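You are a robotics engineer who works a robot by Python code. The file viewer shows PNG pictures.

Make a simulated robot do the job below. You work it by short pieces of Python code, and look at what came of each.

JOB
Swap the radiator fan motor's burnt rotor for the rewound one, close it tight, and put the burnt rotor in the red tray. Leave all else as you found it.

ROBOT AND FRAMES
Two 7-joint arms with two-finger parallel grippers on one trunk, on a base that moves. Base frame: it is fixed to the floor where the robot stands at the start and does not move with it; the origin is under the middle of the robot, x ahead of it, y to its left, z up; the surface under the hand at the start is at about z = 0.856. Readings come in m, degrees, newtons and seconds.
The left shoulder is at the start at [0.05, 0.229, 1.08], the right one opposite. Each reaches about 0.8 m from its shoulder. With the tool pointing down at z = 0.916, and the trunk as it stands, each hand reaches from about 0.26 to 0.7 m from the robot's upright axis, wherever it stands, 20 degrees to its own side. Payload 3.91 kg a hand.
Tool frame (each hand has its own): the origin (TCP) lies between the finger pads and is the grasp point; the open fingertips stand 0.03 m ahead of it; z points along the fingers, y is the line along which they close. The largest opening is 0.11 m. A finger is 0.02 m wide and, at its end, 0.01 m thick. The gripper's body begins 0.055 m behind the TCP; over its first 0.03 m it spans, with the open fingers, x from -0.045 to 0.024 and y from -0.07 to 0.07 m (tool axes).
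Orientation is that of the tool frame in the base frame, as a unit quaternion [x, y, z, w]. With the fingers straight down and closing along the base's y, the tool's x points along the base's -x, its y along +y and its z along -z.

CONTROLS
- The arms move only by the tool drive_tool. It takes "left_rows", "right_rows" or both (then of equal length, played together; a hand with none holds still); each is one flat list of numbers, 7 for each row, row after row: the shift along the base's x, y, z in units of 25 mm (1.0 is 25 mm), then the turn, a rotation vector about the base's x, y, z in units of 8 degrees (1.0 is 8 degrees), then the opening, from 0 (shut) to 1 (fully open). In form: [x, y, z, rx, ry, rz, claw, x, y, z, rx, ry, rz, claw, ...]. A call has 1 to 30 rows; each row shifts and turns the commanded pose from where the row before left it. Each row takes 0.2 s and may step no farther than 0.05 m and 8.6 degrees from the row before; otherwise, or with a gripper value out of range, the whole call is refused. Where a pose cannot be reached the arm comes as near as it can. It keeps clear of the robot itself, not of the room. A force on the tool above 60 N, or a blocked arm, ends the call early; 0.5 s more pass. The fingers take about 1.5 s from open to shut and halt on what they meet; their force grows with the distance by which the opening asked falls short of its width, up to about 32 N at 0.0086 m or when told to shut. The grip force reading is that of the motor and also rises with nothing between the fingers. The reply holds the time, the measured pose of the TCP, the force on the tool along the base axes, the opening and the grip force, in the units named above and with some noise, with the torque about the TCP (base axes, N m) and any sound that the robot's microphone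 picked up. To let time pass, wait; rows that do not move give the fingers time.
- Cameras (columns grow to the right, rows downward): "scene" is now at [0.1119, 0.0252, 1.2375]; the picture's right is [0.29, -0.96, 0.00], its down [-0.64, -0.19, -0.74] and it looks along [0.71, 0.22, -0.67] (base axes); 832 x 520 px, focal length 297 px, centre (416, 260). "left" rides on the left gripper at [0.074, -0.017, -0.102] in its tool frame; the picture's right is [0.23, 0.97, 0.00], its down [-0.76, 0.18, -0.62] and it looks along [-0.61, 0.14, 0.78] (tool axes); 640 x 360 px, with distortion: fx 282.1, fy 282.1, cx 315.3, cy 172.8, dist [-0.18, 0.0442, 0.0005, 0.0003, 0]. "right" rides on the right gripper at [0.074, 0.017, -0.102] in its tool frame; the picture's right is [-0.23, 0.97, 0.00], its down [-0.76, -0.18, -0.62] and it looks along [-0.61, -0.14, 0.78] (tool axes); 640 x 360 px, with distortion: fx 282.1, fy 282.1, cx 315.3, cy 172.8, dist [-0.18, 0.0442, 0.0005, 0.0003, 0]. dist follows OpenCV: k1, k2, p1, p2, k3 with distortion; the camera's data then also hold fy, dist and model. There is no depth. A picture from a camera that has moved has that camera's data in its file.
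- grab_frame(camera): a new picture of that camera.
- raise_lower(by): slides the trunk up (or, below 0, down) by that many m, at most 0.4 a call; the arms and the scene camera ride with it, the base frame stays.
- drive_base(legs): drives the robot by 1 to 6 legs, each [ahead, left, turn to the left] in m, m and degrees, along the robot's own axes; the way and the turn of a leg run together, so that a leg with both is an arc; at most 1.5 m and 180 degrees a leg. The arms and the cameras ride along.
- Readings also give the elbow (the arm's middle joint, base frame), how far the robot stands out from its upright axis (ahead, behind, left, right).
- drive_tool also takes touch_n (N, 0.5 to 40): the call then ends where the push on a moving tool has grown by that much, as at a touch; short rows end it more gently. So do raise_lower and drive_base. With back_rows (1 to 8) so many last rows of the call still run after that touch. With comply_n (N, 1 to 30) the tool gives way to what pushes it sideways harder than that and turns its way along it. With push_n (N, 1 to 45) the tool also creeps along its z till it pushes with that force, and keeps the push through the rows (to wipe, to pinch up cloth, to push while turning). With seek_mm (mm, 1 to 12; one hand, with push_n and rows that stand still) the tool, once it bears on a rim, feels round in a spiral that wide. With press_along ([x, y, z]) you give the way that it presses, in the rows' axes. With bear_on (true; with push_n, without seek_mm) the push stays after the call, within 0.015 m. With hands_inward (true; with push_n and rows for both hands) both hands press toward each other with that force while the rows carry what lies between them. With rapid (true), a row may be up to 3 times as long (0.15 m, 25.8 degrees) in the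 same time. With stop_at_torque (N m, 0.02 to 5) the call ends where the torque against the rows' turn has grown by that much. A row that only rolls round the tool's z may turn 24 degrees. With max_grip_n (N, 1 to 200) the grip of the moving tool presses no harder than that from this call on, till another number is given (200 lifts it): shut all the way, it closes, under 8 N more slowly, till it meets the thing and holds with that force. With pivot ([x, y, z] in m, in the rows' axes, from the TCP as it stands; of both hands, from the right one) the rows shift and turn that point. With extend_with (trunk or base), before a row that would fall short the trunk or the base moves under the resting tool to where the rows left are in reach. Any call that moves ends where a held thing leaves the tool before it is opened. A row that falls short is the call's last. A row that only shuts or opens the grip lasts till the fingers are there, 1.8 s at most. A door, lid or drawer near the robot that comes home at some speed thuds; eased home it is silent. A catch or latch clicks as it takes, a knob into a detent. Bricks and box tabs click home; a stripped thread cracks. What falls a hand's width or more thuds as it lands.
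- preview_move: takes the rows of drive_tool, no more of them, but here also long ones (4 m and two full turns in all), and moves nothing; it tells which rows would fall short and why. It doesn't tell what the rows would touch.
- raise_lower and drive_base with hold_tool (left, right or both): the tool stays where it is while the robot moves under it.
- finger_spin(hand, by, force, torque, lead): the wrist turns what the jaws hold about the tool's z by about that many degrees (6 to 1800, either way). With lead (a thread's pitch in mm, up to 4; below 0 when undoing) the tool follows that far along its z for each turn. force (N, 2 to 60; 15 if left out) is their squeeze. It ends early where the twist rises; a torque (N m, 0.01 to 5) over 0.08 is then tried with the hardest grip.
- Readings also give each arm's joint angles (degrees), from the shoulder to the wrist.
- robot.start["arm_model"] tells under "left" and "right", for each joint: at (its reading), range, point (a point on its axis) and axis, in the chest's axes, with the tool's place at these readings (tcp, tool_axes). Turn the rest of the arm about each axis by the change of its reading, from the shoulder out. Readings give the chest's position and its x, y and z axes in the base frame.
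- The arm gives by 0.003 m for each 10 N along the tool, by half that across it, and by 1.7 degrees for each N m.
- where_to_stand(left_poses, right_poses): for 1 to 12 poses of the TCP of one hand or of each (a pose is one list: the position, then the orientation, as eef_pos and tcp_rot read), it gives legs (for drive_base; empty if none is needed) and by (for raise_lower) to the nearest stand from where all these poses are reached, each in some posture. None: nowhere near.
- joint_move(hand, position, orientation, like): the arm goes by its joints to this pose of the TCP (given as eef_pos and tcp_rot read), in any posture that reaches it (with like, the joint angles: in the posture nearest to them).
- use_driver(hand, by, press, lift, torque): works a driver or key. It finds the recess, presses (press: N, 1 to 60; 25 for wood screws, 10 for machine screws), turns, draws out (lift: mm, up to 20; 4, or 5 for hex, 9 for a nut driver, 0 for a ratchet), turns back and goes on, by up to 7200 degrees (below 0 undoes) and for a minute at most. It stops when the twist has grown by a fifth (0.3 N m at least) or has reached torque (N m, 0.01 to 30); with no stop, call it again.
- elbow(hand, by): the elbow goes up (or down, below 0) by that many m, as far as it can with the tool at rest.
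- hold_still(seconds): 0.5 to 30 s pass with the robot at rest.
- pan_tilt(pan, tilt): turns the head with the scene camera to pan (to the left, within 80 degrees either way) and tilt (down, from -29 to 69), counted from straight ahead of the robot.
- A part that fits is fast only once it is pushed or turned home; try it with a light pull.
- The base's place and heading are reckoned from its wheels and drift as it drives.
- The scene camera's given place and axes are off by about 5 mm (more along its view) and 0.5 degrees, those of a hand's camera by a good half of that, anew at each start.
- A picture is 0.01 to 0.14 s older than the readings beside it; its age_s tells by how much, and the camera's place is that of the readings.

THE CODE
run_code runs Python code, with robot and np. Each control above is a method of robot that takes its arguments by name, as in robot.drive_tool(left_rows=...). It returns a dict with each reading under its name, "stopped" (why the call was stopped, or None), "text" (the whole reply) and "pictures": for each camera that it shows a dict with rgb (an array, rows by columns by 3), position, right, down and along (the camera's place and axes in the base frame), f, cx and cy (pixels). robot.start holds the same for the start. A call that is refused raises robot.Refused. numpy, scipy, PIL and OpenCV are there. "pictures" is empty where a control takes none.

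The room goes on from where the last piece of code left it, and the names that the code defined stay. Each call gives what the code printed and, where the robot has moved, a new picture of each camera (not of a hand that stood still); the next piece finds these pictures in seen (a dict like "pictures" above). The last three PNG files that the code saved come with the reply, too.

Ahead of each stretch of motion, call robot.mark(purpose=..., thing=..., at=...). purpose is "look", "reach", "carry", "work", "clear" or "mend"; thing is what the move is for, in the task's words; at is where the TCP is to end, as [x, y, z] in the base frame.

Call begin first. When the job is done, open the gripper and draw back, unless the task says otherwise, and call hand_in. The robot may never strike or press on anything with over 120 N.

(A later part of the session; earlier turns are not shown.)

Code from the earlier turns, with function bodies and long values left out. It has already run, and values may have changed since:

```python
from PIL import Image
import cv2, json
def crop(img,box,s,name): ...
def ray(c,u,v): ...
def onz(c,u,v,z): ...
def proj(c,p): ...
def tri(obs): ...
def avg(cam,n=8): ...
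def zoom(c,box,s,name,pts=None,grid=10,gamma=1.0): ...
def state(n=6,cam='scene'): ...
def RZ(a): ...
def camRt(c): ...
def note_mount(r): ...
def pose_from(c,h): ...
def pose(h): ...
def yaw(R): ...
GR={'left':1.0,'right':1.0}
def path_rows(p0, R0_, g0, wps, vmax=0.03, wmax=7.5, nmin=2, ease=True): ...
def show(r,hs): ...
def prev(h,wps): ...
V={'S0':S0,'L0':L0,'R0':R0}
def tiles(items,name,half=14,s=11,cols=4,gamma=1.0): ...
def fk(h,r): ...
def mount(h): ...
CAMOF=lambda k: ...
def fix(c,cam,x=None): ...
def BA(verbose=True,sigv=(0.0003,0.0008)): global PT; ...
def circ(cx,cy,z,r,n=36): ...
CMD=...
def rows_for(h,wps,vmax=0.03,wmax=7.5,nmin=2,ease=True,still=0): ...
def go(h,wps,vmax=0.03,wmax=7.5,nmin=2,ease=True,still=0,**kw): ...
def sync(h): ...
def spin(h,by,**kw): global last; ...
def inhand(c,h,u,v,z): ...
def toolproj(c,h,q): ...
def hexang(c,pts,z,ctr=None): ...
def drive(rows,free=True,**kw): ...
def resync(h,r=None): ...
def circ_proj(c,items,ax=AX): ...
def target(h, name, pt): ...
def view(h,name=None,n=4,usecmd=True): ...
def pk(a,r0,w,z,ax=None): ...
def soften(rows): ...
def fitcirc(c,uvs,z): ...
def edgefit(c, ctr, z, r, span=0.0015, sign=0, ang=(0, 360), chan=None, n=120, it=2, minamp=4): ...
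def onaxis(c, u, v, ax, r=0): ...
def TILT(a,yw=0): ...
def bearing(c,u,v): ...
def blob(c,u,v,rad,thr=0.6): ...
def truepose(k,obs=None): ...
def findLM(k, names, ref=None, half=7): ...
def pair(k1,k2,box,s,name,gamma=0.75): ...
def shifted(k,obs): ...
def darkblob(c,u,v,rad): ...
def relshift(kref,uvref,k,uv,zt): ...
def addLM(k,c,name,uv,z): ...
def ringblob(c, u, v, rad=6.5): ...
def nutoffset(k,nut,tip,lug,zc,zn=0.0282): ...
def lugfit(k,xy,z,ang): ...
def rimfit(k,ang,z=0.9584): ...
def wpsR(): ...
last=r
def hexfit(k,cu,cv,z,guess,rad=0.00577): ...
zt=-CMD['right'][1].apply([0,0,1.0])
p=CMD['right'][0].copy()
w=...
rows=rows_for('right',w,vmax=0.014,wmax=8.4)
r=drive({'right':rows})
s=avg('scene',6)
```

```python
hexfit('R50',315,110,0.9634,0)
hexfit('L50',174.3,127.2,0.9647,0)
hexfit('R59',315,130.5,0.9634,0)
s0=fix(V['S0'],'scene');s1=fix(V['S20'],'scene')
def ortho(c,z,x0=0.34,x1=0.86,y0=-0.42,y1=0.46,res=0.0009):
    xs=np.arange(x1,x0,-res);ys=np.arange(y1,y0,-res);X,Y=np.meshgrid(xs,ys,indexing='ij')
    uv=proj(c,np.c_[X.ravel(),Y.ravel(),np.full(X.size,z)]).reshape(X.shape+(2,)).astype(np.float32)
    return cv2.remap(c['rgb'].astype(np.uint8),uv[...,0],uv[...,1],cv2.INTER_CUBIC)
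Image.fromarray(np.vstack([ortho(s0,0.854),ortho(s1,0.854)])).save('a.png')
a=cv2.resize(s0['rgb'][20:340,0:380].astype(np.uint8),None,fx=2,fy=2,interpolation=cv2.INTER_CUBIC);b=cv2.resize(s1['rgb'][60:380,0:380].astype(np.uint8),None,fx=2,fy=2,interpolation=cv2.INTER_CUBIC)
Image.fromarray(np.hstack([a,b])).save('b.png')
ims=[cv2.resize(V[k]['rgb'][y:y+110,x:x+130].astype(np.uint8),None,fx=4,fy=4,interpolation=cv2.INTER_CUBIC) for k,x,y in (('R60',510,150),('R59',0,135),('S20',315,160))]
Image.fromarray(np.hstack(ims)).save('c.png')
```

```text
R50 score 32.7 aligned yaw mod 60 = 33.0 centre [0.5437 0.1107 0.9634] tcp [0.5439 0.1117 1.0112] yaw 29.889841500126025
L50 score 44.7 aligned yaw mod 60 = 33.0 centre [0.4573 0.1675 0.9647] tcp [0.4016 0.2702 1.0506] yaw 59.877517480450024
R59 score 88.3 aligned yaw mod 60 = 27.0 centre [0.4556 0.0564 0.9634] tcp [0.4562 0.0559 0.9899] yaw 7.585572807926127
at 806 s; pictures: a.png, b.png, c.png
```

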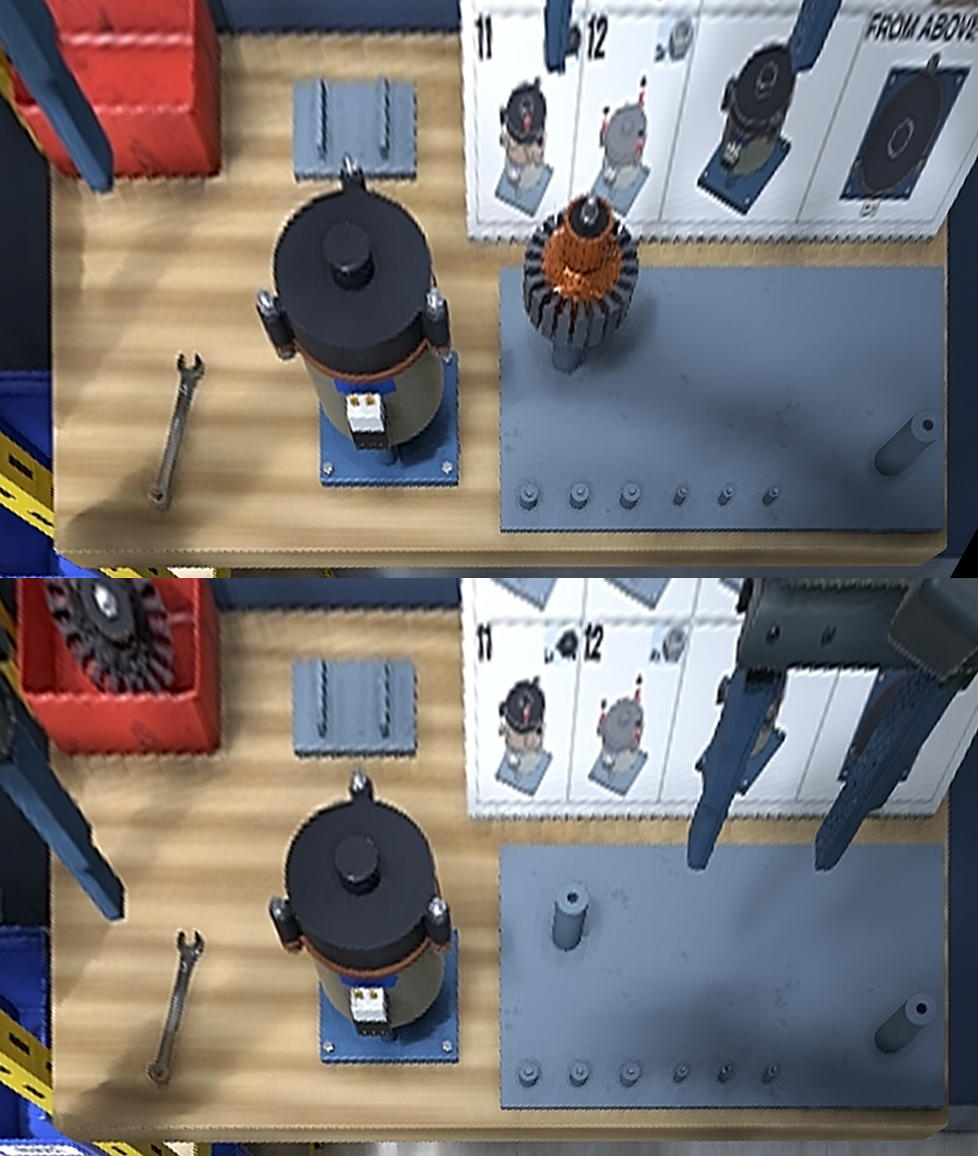

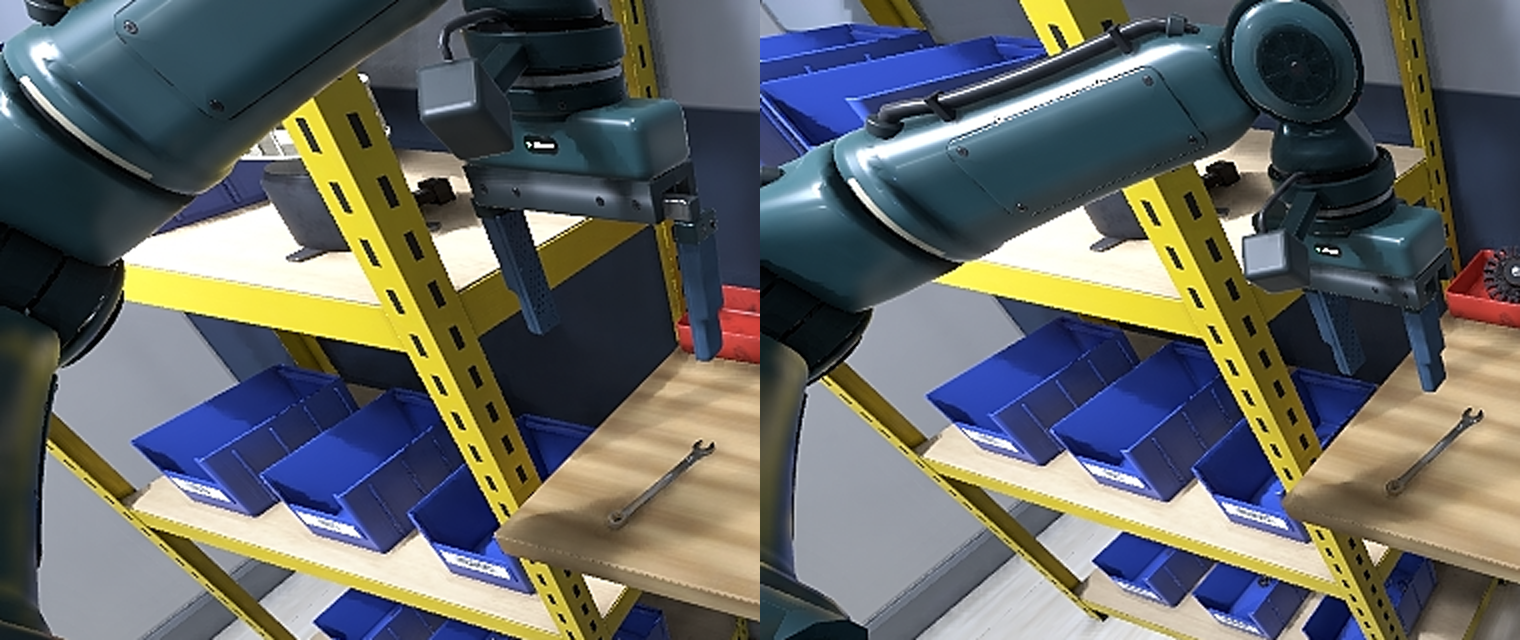

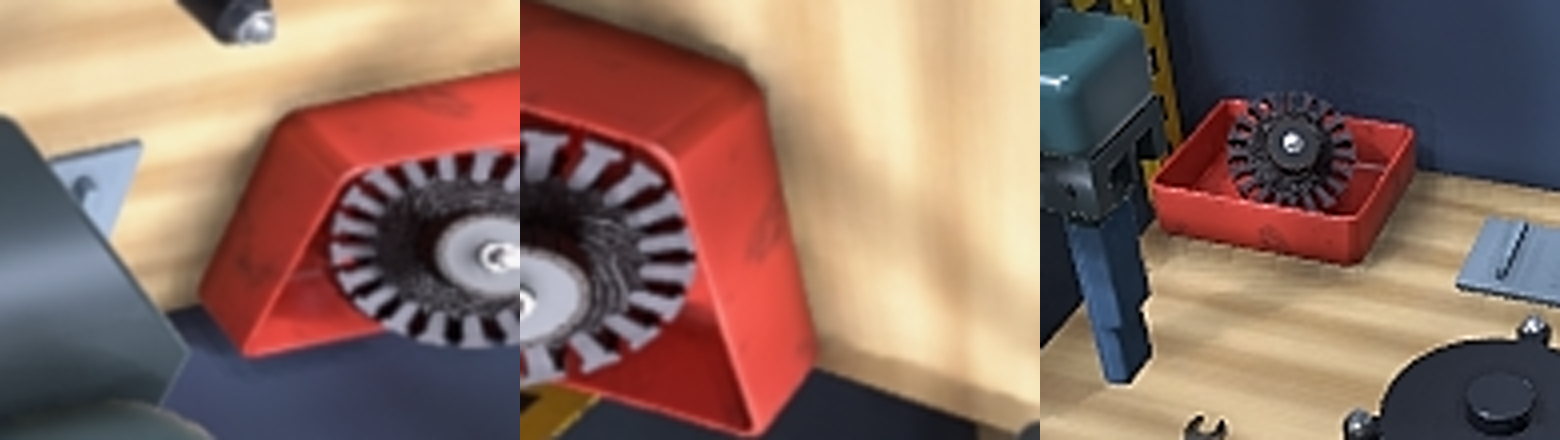

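Request:
hand_in()

```text
Handed in.
```

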